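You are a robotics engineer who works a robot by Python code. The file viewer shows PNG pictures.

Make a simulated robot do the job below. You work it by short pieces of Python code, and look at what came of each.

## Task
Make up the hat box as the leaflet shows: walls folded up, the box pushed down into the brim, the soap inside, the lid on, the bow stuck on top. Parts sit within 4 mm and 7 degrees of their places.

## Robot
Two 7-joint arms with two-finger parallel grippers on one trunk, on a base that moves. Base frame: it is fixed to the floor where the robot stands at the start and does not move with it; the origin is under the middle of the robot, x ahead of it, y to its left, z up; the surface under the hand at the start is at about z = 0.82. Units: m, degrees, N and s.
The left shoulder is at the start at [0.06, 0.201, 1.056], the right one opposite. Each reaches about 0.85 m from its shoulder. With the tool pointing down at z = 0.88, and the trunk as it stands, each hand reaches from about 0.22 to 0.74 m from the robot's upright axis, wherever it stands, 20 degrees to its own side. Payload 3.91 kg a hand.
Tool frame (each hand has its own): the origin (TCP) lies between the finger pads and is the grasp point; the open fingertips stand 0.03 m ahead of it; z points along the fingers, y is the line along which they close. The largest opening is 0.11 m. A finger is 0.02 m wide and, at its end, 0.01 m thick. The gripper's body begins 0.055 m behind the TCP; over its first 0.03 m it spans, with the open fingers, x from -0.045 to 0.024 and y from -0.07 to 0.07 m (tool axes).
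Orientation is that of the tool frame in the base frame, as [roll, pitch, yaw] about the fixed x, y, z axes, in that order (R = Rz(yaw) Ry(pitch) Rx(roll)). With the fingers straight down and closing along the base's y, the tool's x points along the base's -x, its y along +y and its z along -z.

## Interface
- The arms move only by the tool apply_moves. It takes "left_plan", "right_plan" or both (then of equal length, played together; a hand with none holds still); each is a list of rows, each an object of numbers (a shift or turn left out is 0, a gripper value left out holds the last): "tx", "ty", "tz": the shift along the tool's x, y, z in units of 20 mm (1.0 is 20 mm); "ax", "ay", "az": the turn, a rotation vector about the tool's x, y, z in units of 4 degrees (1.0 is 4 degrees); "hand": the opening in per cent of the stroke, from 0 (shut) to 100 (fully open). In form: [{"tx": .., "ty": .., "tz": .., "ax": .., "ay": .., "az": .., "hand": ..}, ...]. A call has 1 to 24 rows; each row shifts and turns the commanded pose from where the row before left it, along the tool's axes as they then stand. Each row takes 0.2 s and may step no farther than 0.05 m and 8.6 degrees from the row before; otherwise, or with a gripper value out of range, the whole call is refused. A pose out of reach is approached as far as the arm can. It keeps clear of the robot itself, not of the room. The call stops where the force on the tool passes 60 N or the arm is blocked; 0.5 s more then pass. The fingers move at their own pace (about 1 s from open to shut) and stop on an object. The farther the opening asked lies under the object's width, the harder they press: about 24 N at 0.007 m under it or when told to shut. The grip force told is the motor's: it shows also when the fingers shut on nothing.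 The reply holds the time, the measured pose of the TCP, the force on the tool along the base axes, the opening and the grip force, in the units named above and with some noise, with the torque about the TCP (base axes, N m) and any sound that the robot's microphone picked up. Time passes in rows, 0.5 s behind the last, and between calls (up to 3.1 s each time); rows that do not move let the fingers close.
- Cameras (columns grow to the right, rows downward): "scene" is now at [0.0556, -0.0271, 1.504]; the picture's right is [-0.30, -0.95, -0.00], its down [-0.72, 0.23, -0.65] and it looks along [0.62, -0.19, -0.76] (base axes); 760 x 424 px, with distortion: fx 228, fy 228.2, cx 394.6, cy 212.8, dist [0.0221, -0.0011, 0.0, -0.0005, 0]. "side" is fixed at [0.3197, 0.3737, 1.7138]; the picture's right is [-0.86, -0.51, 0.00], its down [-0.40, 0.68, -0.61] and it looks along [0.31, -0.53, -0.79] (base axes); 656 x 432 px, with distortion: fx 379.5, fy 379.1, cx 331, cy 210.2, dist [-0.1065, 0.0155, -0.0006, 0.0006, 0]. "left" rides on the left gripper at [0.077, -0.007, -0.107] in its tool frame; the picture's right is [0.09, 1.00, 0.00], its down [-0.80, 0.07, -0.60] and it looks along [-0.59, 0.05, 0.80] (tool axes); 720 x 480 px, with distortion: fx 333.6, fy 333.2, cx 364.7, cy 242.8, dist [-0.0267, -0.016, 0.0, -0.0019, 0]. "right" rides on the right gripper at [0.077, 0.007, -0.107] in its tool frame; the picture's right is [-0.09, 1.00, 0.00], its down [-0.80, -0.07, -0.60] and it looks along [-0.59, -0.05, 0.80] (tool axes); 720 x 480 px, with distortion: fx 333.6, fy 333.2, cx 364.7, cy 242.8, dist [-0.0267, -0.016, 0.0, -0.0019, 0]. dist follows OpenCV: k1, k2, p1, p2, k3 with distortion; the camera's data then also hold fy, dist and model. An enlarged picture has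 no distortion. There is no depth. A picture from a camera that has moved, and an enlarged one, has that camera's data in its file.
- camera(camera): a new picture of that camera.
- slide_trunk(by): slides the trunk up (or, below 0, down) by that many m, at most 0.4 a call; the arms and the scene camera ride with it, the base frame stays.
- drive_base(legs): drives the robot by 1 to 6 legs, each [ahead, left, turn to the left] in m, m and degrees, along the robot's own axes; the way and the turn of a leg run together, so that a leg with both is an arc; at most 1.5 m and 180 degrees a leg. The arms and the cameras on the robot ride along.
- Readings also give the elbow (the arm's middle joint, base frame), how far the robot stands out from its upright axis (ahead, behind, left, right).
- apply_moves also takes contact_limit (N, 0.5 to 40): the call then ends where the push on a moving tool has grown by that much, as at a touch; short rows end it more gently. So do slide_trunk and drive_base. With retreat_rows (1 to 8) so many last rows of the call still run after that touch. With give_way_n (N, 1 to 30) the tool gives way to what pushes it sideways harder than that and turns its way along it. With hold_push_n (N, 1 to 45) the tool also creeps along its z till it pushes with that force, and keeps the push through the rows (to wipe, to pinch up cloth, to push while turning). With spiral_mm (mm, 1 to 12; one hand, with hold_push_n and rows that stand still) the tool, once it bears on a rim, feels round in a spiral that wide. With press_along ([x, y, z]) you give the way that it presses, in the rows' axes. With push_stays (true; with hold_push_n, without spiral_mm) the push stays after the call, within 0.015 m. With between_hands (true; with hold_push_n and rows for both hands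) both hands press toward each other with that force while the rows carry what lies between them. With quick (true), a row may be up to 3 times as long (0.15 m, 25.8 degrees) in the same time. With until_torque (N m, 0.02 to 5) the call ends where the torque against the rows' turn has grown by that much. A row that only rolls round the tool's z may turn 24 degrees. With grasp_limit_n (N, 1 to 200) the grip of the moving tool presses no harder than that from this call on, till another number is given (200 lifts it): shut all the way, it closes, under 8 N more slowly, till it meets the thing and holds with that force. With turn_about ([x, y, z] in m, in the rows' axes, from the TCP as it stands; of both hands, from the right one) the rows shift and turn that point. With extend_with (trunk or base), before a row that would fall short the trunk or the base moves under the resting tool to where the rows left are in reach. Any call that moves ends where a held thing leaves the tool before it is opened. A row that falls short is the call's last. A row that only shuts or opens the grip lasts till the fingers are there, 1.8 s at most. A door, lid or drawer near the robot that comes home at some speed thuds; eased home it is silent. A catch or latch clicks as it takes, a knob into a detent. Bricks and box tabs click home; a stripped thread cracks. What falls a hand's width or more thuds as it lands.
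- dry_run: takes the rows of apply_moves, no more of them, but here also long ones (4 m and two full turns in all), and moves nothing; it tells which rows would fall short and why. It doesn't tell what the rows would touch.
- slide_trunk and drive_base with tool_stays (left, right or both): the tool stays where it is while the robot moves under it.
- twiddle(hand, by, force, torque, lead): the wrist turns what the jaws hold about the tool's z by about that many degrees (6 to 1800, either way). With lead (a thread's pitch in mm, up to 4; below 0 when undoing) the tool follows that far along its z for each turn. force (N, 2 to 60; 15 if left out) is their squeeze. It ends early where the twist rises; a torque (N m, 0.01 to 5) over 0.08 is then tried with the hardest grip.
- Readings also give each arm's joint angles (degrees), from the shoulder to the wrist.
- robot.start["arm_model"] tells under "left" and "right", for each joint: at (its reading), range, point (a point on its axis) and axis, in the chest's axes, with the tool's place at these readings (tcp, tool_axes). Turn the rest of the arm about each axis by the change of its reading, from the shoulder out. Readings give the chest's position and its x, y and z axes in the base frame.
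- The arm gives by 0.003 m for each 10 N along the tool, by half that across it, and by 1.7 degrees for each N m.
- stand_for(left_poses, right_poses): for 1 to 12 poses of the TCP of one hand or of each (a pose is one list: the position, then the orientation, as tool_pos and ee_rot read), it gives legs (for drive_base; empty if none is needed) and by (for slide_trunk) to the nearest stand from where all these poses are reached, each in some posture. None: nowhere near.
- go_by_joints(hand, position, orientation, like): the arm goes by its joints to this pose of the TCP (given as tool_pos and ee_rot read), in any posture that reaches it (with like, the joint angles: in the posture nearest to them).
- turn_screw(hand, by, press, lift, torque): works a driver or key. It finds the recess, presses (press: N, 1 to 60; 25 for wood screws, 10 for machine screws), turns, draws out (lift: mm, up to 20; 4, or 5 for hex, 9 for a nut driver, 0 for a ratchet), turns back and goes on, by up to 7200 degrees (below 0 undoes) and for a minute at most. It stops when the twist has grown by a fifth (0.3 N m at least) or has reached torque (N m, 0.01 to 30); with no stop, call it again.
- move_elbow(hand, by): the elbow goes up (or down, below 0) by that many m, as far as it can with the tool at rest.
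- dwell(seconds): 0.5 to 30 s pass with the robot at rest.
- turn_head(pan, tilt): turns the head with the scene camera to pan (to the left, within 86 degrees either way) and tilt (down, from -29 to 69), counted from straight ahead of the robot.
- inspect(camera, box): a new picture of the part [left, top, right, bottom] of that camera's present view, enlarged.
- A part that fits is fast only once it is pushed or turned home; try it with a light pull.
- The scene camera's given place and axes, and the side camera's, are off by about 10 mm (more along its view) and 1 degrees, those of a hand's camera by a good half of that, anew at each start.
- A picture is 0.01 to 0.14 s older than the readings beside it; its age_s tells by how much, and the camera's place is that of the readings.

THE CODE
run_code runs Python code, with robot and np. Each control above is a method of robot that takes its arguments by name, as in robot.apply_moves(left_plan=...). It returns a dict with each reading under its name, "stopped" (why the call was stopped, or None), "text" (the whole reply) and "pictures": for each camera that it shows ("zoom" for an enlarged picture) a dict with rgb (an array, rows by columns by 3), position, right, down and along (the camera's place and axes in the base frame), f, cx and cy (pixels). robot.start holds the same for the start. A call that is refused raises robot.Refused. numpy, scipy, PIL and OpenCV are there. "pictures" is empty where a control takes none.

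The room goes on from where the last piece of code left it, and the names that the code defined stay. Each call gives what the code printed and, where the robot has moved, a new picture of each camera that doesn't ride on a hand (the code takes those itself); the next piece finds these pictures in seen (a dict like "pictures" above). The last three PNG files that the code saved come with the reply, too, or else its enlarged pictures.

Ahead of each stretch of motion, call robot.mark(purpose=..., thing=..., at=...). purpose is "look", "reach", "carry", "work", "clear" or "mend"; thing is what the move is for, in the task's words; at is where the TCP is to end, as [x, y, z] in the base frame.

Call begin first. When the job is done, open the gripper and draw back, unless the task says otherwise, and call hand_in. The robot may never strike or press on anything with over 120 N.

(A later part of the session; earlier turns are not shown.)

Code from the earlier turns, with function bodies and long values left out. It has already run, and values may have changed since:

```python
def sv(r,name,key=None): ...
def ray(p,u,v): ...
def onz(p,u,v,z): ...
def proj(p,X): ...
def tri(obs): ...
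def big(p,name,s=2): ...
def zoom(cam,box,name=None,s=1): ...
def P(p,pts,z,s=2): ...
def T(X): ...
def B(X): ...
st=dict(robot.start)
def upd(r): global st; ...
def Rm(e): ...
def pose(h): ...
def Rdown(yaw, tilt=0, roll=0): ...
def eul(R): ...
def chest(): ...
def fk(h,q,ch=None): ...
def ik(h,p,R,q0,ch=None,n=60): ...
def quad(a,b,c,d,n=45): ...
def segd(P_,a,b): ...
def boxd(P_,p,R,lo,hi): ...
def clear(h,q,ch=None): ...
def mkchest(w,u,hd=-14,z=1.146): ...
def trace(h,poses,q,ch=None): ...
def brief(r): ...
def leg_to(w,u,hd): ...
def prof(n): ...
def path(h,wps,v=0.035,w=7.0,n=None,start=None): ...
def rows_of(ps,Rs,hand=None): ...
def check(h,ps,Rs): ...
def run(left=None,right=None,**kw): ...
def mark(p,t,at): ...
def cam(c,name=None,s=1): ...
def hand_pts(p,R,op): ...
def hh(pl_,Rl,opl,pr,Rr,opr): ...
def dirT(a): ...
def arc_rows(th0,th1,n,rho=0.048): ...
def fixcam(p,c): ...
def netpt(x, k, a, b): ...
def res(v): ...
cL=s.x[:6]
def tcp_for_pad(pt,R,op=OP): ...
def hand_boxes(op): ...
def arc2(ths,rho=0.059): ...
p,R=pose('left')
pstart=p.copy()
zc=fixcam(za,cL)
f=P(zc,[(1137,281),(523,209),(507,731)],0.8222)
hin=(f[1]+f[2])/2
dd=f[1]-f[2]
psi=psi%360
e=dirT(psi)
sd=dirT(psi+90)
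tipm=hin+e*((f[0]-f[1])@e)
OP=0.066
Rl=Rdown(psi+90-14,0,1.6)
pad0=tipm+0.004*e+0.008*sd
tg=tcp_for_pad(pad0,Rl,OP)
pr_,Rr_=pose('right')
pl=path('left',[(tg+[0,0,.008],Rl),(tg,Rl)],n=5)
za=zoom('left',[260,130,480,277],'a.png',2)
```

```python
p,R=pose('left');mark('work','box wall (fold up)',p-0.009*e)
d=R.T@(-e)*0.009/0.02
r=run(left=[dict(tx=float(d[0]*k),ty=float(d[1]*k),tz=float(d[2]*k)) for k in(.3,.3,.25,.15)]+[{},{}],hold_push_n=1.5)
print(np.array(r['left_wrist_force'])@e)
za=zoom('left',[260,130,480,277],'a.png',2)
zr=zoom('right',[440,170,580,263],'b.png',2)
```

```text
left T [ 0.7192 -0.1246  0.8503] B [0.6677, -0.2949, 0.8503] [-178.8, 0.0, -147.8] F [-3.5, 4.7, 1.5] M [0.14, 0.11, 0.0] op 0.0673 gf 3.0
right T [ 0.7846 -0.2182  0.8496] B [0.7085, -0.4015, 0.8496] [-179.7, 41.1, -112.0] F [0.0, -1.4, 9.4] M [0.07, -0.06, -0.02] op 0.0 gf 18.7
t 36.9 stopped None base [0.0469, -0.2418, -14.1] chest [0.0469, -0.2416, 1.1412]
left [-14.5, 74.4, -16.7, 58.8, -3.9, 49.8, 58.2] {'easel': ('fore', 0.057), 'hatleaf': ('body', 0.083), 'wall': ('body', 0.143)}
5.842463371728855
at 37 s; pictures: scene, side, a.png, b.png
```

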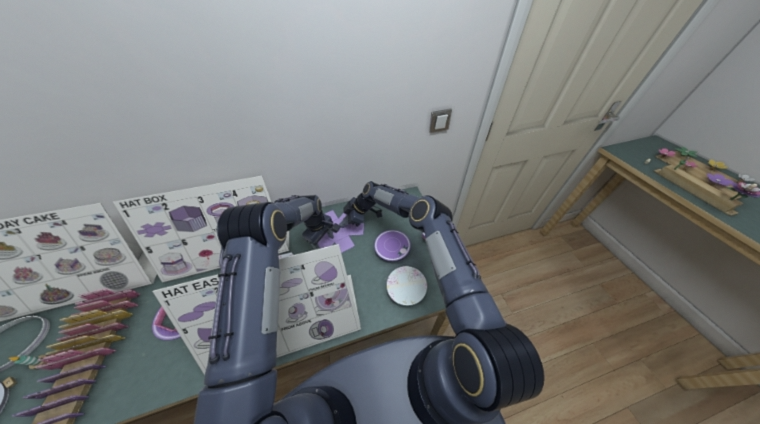

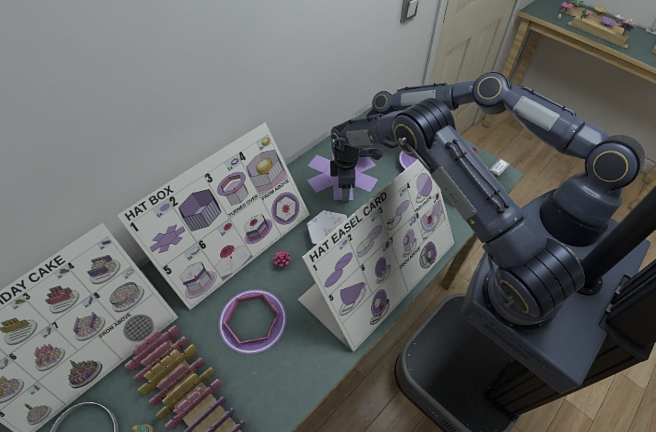

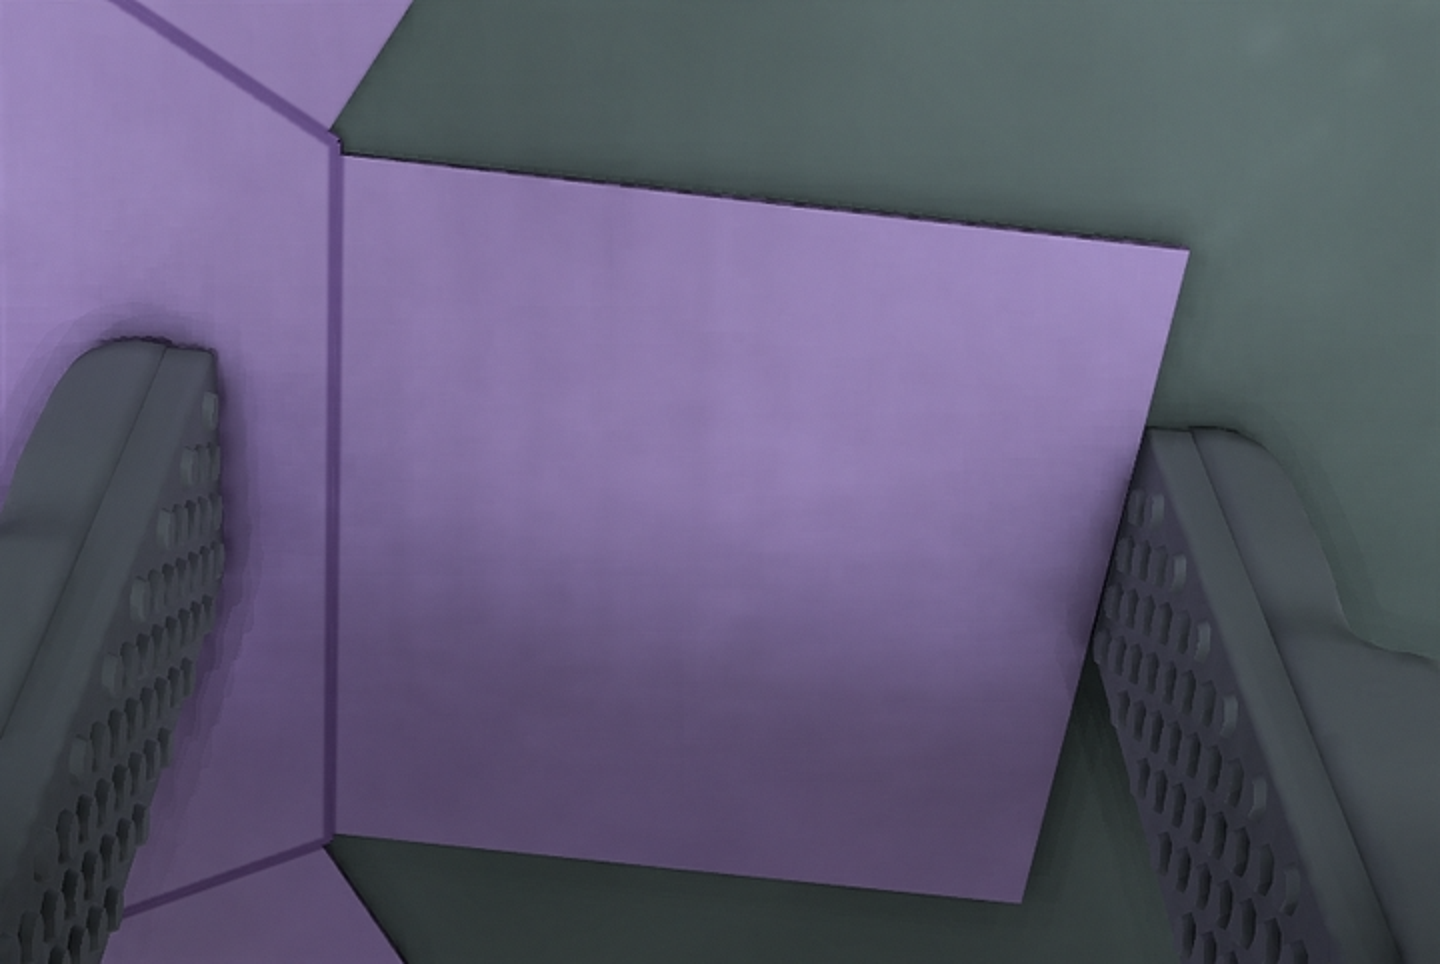

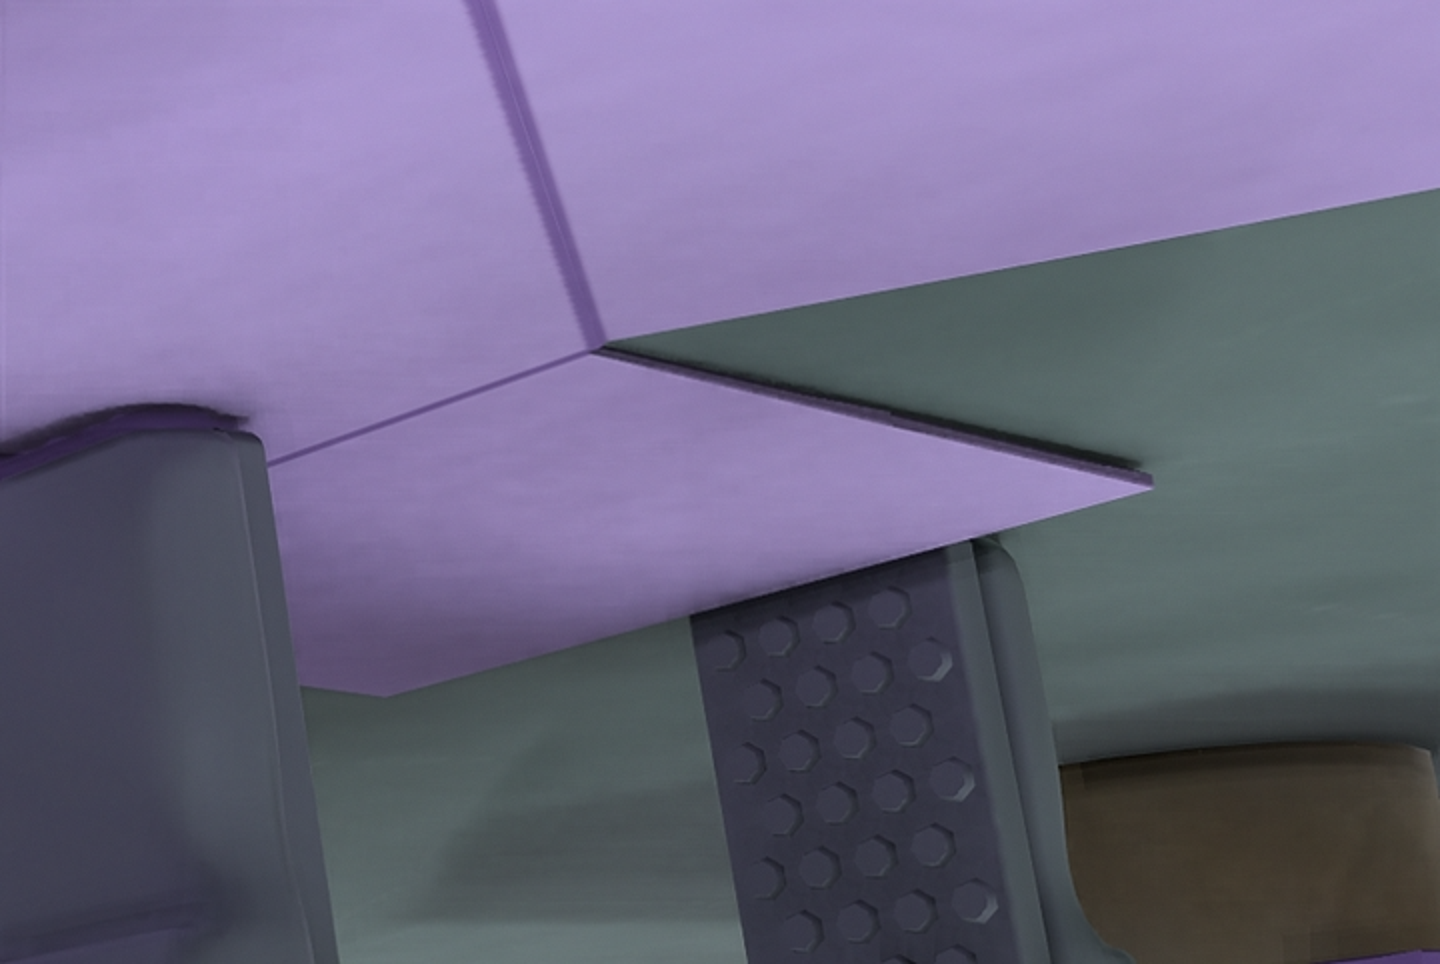

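```python
p,R=pose('left');pstart=p.copy();mark('work','box wall (fold up)',p-0.011*e+[0,0,.033])
r=run(left=arc2([1,3,6,10,14,18,22,26,30,33,35]),hold_push_n=6,press_along=[float(x) for x in R.T@(-e)])
print((pose('left')[0]-pstart)@e,(pose('left')[0]-pstart)@sd,(pose('left')[0]-pstart)[2],np.array(r['left_wrist_force'])@e)
za=zoom('left',[230,100,490,273],'a.png',2)
R1=cam('right','b.png',2)
```

```text
left T [ 0.7258 -0.1307  0.8847] B [0.6726, -0.3024, 0.8847] [-178.4, 0.2, -148.0] F [-1.2, 1.2, 1.6] M [0.08, 0.07, 0.01] op 0.0666 gf 0.9
right T [ 0.7851 -0.2186  0.8496] B [0.7089, -0.402, 0.8496] [-179.7, 41.1, -112.0] F [0.8, -1.3, 9.4] M [0.07, -0.04, 0.0] op 0.0 gf 19.0
t 39.3 stopped None base [0.0469, -0.2418, -14.1] chest [0.0472, -0.2419, 1.1412]
left [-15.9, 71.9, -16.7, 57.7, -3.8, 53.4, 58.6] {'easel': ('fore', 0.075), 'hatleaf': ('body', 0.095), 'wall': ('body', 0.136)}
-0.00895763561123585 -0.00014409807881986844 0.0344000000000001 1.6551212545386405
at 39 s; pictures: scene, side, a.png, b.png
```

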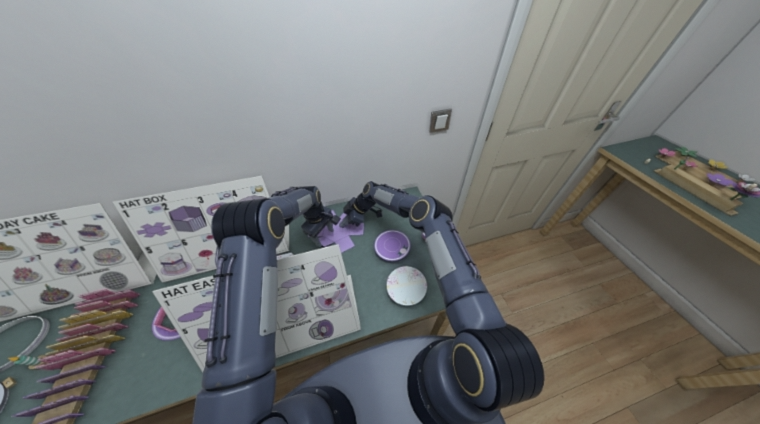

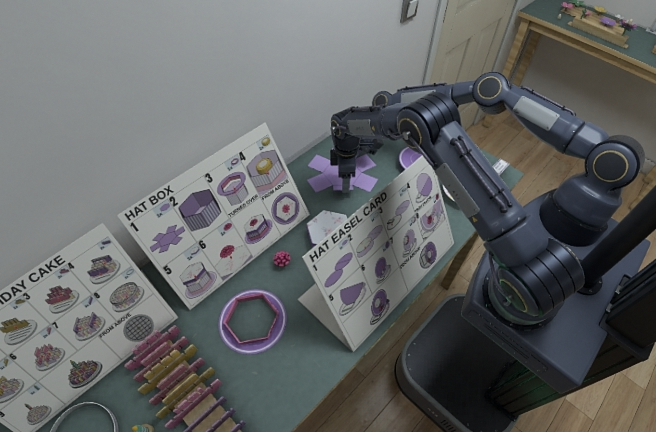

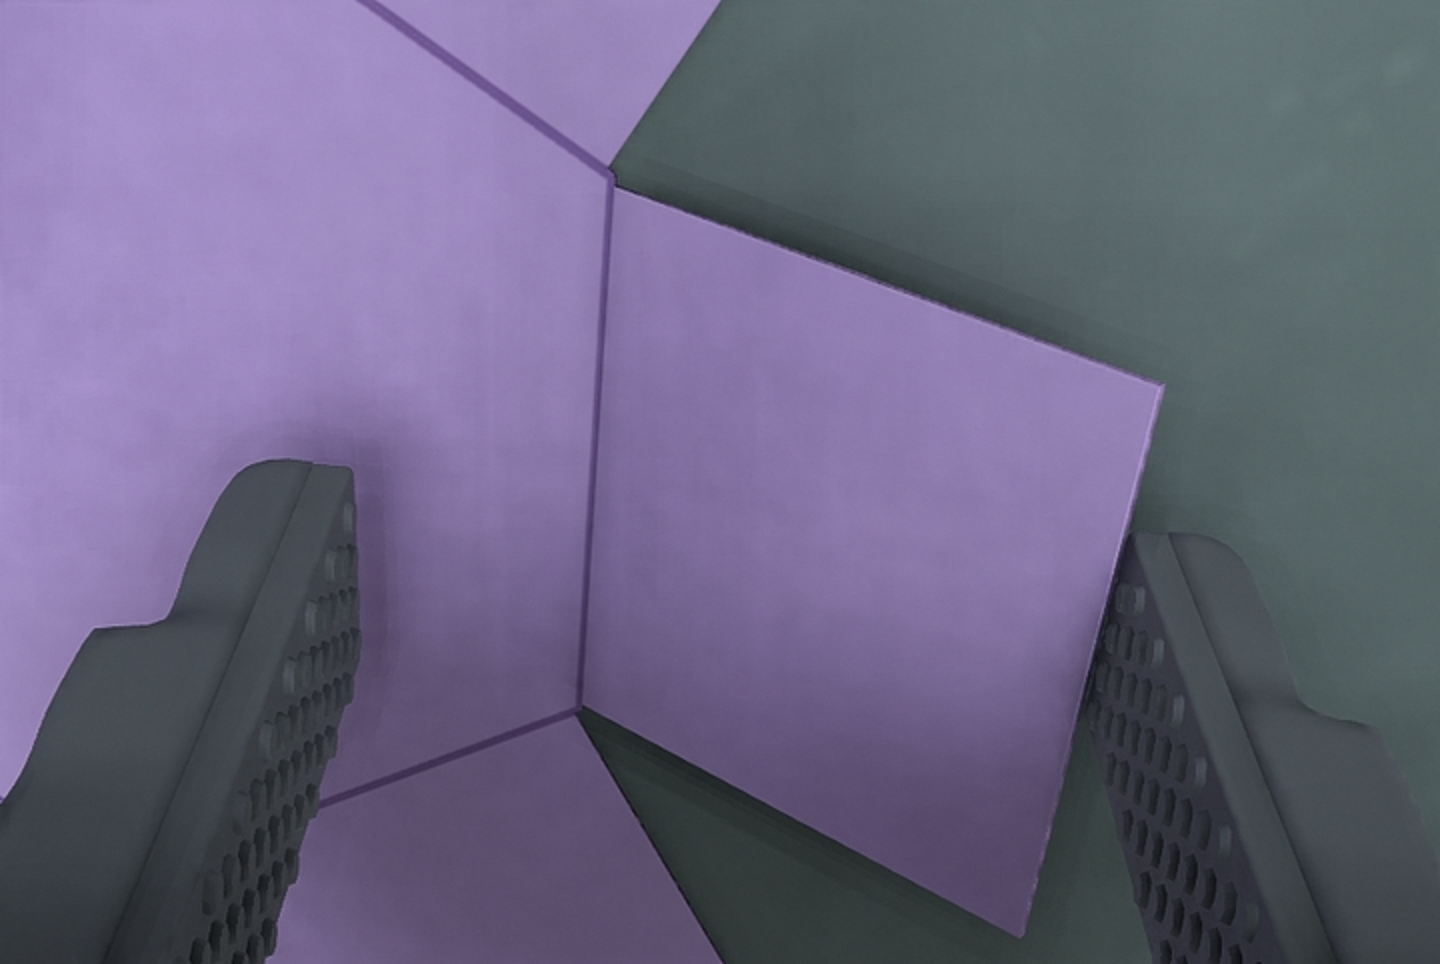

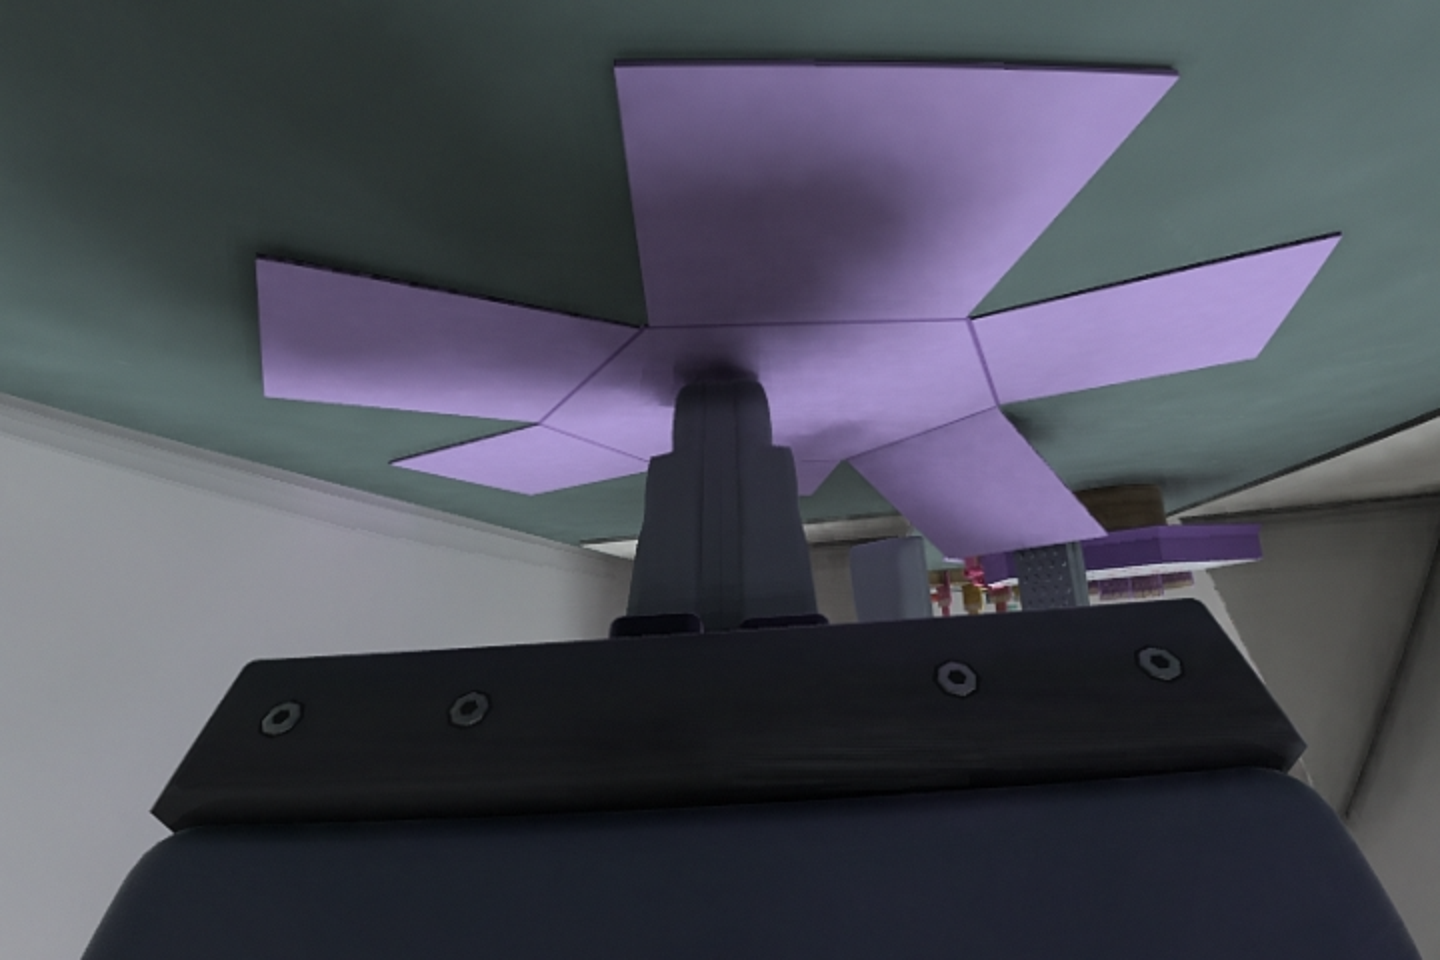

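```python
p,R=pose('left')
print('tcp from hinge',(p-hin)@e,(p+R@np.array([0,0,.03])-hin)@e)
def rowsv(R,ds,hands=None):
    rows=[]
    for i,d in enumerate(ds):
        d=R.T@np.array(d,float)/.02;x=dict(tx=float(d[0]),ty=float(d[1]),tz=float(d[2]))
        if hands and hands[i] is not None:x['hand']=float(hands[i]/.11*100)
        rows.append(x)
    return rows
up=np.array([0,0,1.])
r0=(p+R@np.array([0,0,.03])-hin)@e;tot=r0-0.0005
ds=[-e*tot*k+up*z for k,z in((.17,.002),(.25,.003),(.28,.003),(.3,.0025))]+[0*e,0*e,0*e,-up*.003,-up*.005,-up*.005,-up*.002]
hands=[None,None,None,.060,.050,.040,.030,.022,.016,.012,None]
mark('work','box wall (fold up)',p+sum(ds))
r=run(left=rowsv(R,ds,hands),grasp_limit_n=16)
za=zoom('left',[230,100,490,273],'a.png',2)
R1=cam('right','b.png',2)
```

```text
tcp from hinge 0.013993427205136024 0.013155353437119259
left T [ 0.7352 -0.1416  0.8804] B [0.6791, -0.3153, 0.8804] [-178.2, 0.1, -148.0] F [0.0, -0.4, -1.3] M [-0.04, 0.01, -0.01] op 0.012 gf 0.3
right T [ 0.785  -0.2185  0.8496] B [0.7088, -0.4019, 0.8496] [-179.7, 41.1, -112.0] F [0.1, -1.4, 8.3] M [0.03, -0.07, -0.05] op 0.0 gf 18.7
t 42.8 stopped None base [0.0469, -0.2418, -14.1] chest [0.0474, -0.2421, 1.1412]
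left [-16.0, 74.3, -16.6, 53.8, -3.6, 54.7, 59.1] {'easel': ('fore', 0.072), 'hatleaf': ('body', 0.094), 'wall': ('body', 0.127)}
at 43 s; pictures: scene, side, a.png, b.png
```

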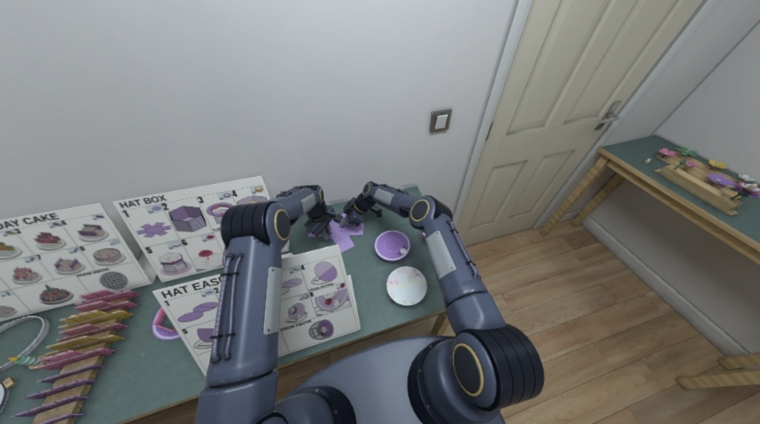

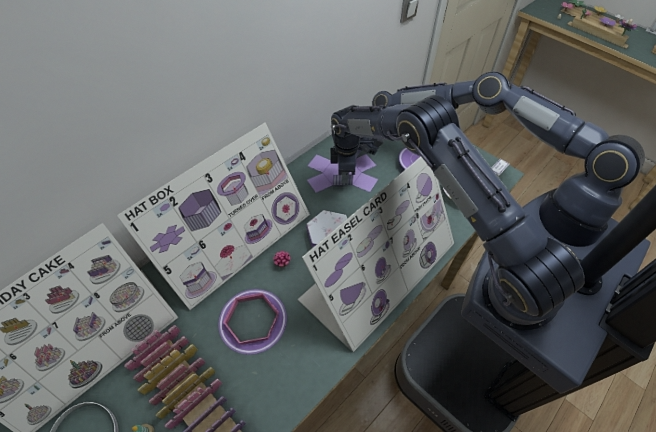

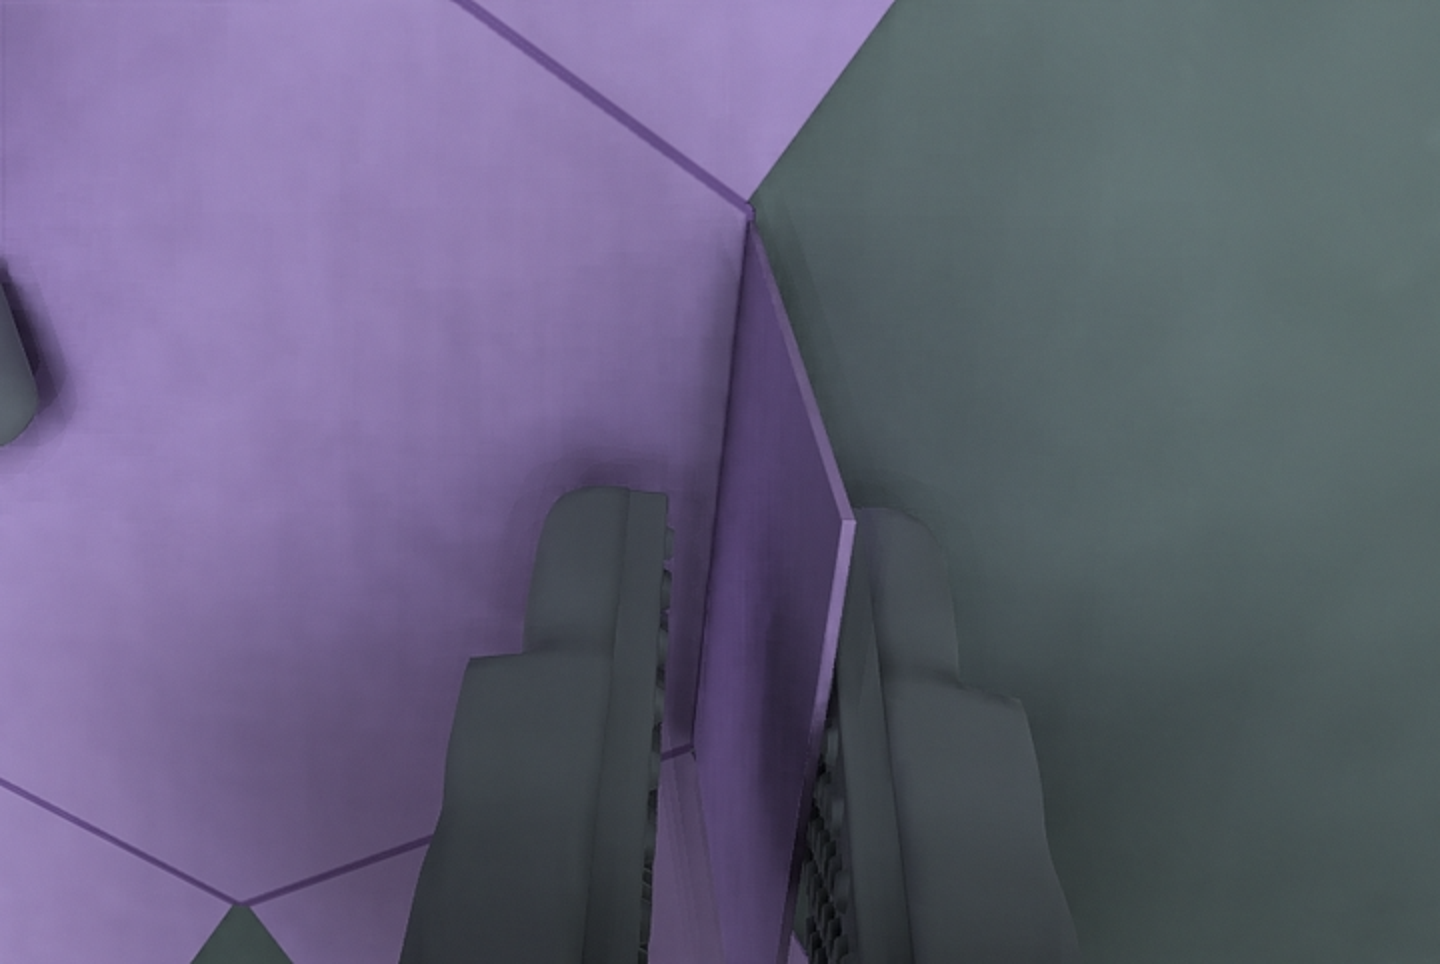

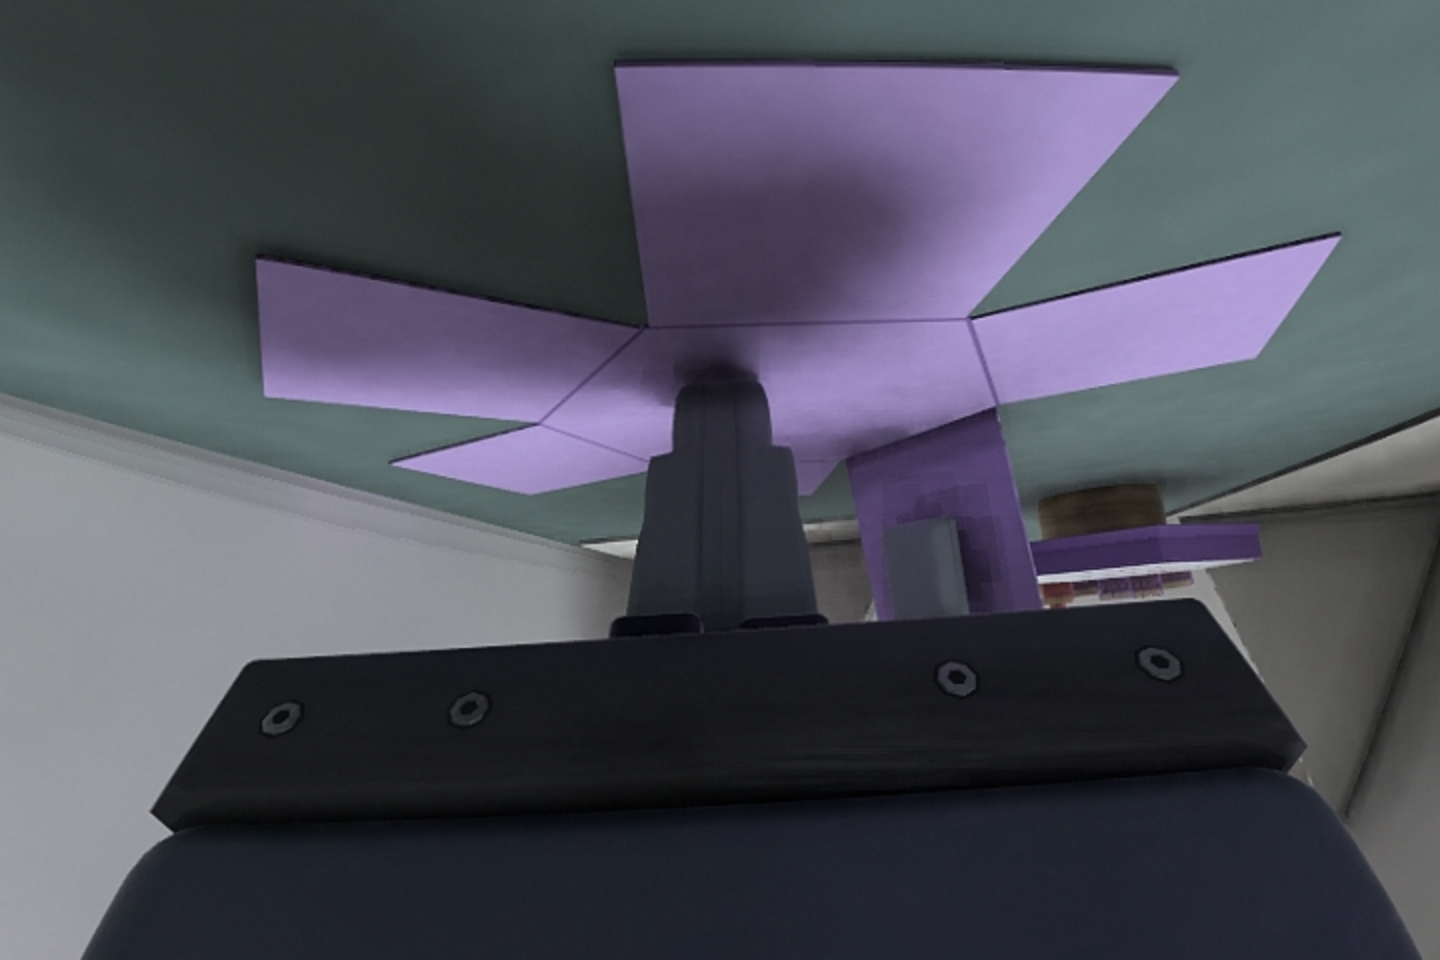

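```python
p,R=pose('left');off=(p+R@np.array([0,0,.058])-hin)@e;print('off',off)
mark('work','box wall (fold up)',p)
r=run(left=rowsv(R,[-e*off*.5,-e*off*.5],[0.0,None])+[{},{},{}])
za=zoom('left',[230,100,490,273],'a.png',1)
# plan right hand to the soap
soap=B([0.792,-0.504,0.83])
Rs=Rdown(172,16)
pre=soap+np.array([0,0,0.02])-Rs[:,2]*0.065
p,R=pose('right')
pr=path('right',[(p+dirT(262)*.02+up*.035,R),(B([0.75,-0.38,0.94]),Rdown(210,28)),(pre,Rs)],v=0.035,w=7)
check('right',*pr);print('min z',[round(float(hand_pts(a,b,0.08)[:,2].min()),3) for a,b in zip(*pr)])
RR=rows_of(*pr);RR[3]['hand']=72
print(robot.dry_run(right_plan=RR)['text'])
trace('right',[(pre,Rs),(soap+up*.022,Rs)],st['right_joint angles'])
```

```text
off -0.002207512775368392
left T [ 0.7342 -0.1411  0.8792] B [0.6783, -0.3145, 0.8792] [-177.9, 0.2, -148.1] F [0.7, -3.0, 0.3] M [-0.08, -0.11, -0.05] op 0.0008 gf 10.4
right T [ 0.7867 -0.2175  0.8495] B [0.7107, -0.4014, 0.8495] [-179.9, 41.2, -112.0] F [-0.4, 0.8, 9.8] M [0.08, -0.05, -0.03] op 0.0 gf 19.1
t 43.9 stopped None base [0.0469, -0.2418, -14.1] chest [0.0473, -0.2422, 1.1412]
left [-15.9, 73.9, -16.5, 54.5, -3.6, 54.0, 58.8] {'easel': ('fore', 0.072), 'hatleaf': ('body', 0.093), 'wall': ('body', 0.127)}
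right rows 15 maxerr 0.0002 q [  1.  62. -17.  60.  -0.  40. -16.] {'easel': ('fing', 0.157), 'hatleaf': ('fing', 0.185), 'wall': ('body', 0.084)}
min z [0.82, 0.832, 0.852, 0.867, 0.88, 0.891, 0.9, 0.906, 0.909, 0.908, 0.906, 0.903, 0.898, 0.89, 0.884, 0.881]
every row is in reach
right [ 0.7742 -0.5059  0.9125] err 0.0001 [  1.  62. -17.  60.  -1.  40. -15.] elbow [ 0.46 -0.49  1.29] {'easel': ('fore', np.float64(0.273)), 'hatleaf': ('body', np.float64(0.432)), 'wall': ('body', np.float64(0.134))}
right [ 0.792 -0.504  0.852] err 0.0002 [  4.  72. -16.  51.  -0.  39. -16.] elbow [ 0.48 -0.48  1.23] {'easel': ('upper', np.float64(0.251)), 'hatleaf': ('body', np.float64(0.43)), 'wall': ('body', np.float64(0.116))}
at 44 s; pictures: scene, side, a.png
```

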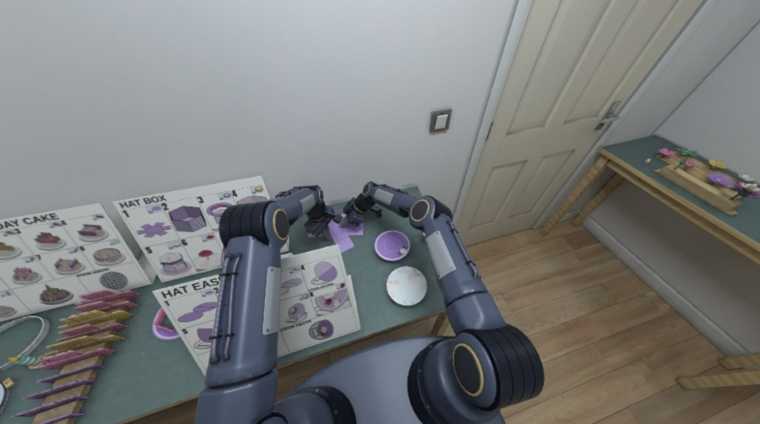

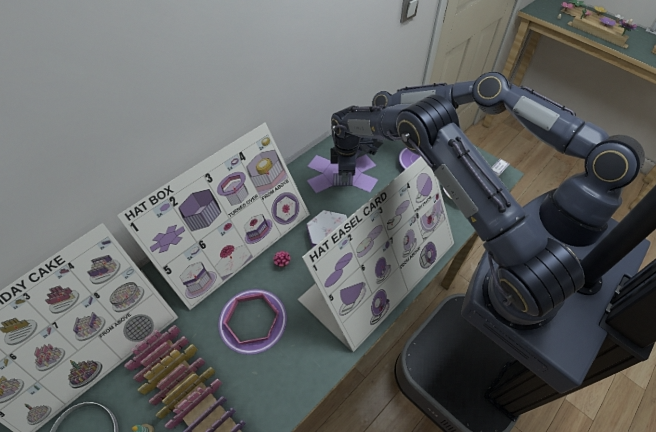

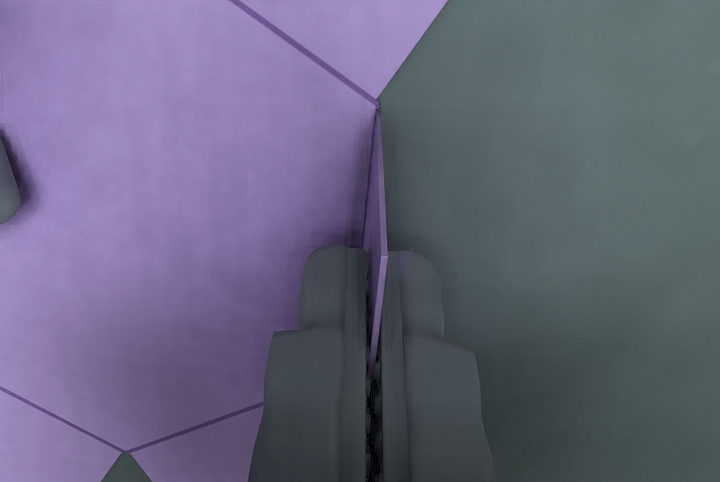

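```python
Rs=Rdown(172,8)
pre=soap+np.array([0,0,0.025])-Rs[:,2]*0.06
p,R=pose('right')
pr=path('right',[(p+dirT(262)*.02+up*.035,R),(B([0.75,-0.38,0.94]),Rdown(210,25)),(pre,Rs)],v=0.035,w=7)
check('right',*pr);RR=rows_of(*pr);RR[3]['hand']=72
p,R=pose('left');pl=path('left',[(p+up*.07+e*.008,Rdown(psi+76,0,12))],n=len(RR)-6);check('left',*pl)
RL=[{}]*6+rows_of(*pl)
print(robot.dry_run(left_plan=RL,right_plan=RR)['text'])
mark('reach','soap',soap+up*.025)
r=run(left=RL,right=RR)
L4=cam('left','a.png',2)
R2=cam('right','b.png',2)
sn2=zoom('scene',[265,180,391,250],'c.png',2)
```

```text
right rows 15 maxerr 0.0002 q [  2.  68. -17.  46.  -3.  56. -13.] {'easel': ('fing', 0.157), 'hatleaf': ('fing', 0.185), 'wall': ('body', 0.084)}
left rows 9 maxerr 0.0002 q [-16.  61. -14.  67.  -2.  46.  56.] {'easel': ('fore', 0.071), 'hatleaf': ('body', 0.094), 'wall': ('body', 0.127)}
every row is in reach
left T [ 0.7284 -0.1348  0.9484] B [0.6742, -0.307, 0.9484] [-168.4, -0.1, -147.6] F [-0.2, 0.5, -0.1] M [0.0, 0.01, 0.01] op 0.0008 gf 10.6
right T [ 0.7838 -0.5047  0.9107] B [0.6384, -0.6793, 0.9107] [-179.8, 7.8, 172.2] F [0.3, 0.1, -0.2] M [-0.01, -0.04, -0.01] op 0.0793 gf 0.1
t 48.0 stopped None base [0.0469, -0.2418, -14.1] chest [0.0467, -0.2432, 1.1416]
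left [-15.8, 60.5, -13.8, 67.5, -1.5, 46.3, 55.7] {'easel': ('cam', 0.095), 'hatleaf': ('body', 0.118), 'wall': ('body', 0.141)}
right [1.8, 68.0, -16.5, 46.6, -3.2, 55.7, -12.9] {'easel': ('upper', 0.26), 'hatleaf': ('body', 0.428), 'wall': ('body', 0.118)}
at 48 s; pictures: scene, side, a.png, b.png, c.png
```

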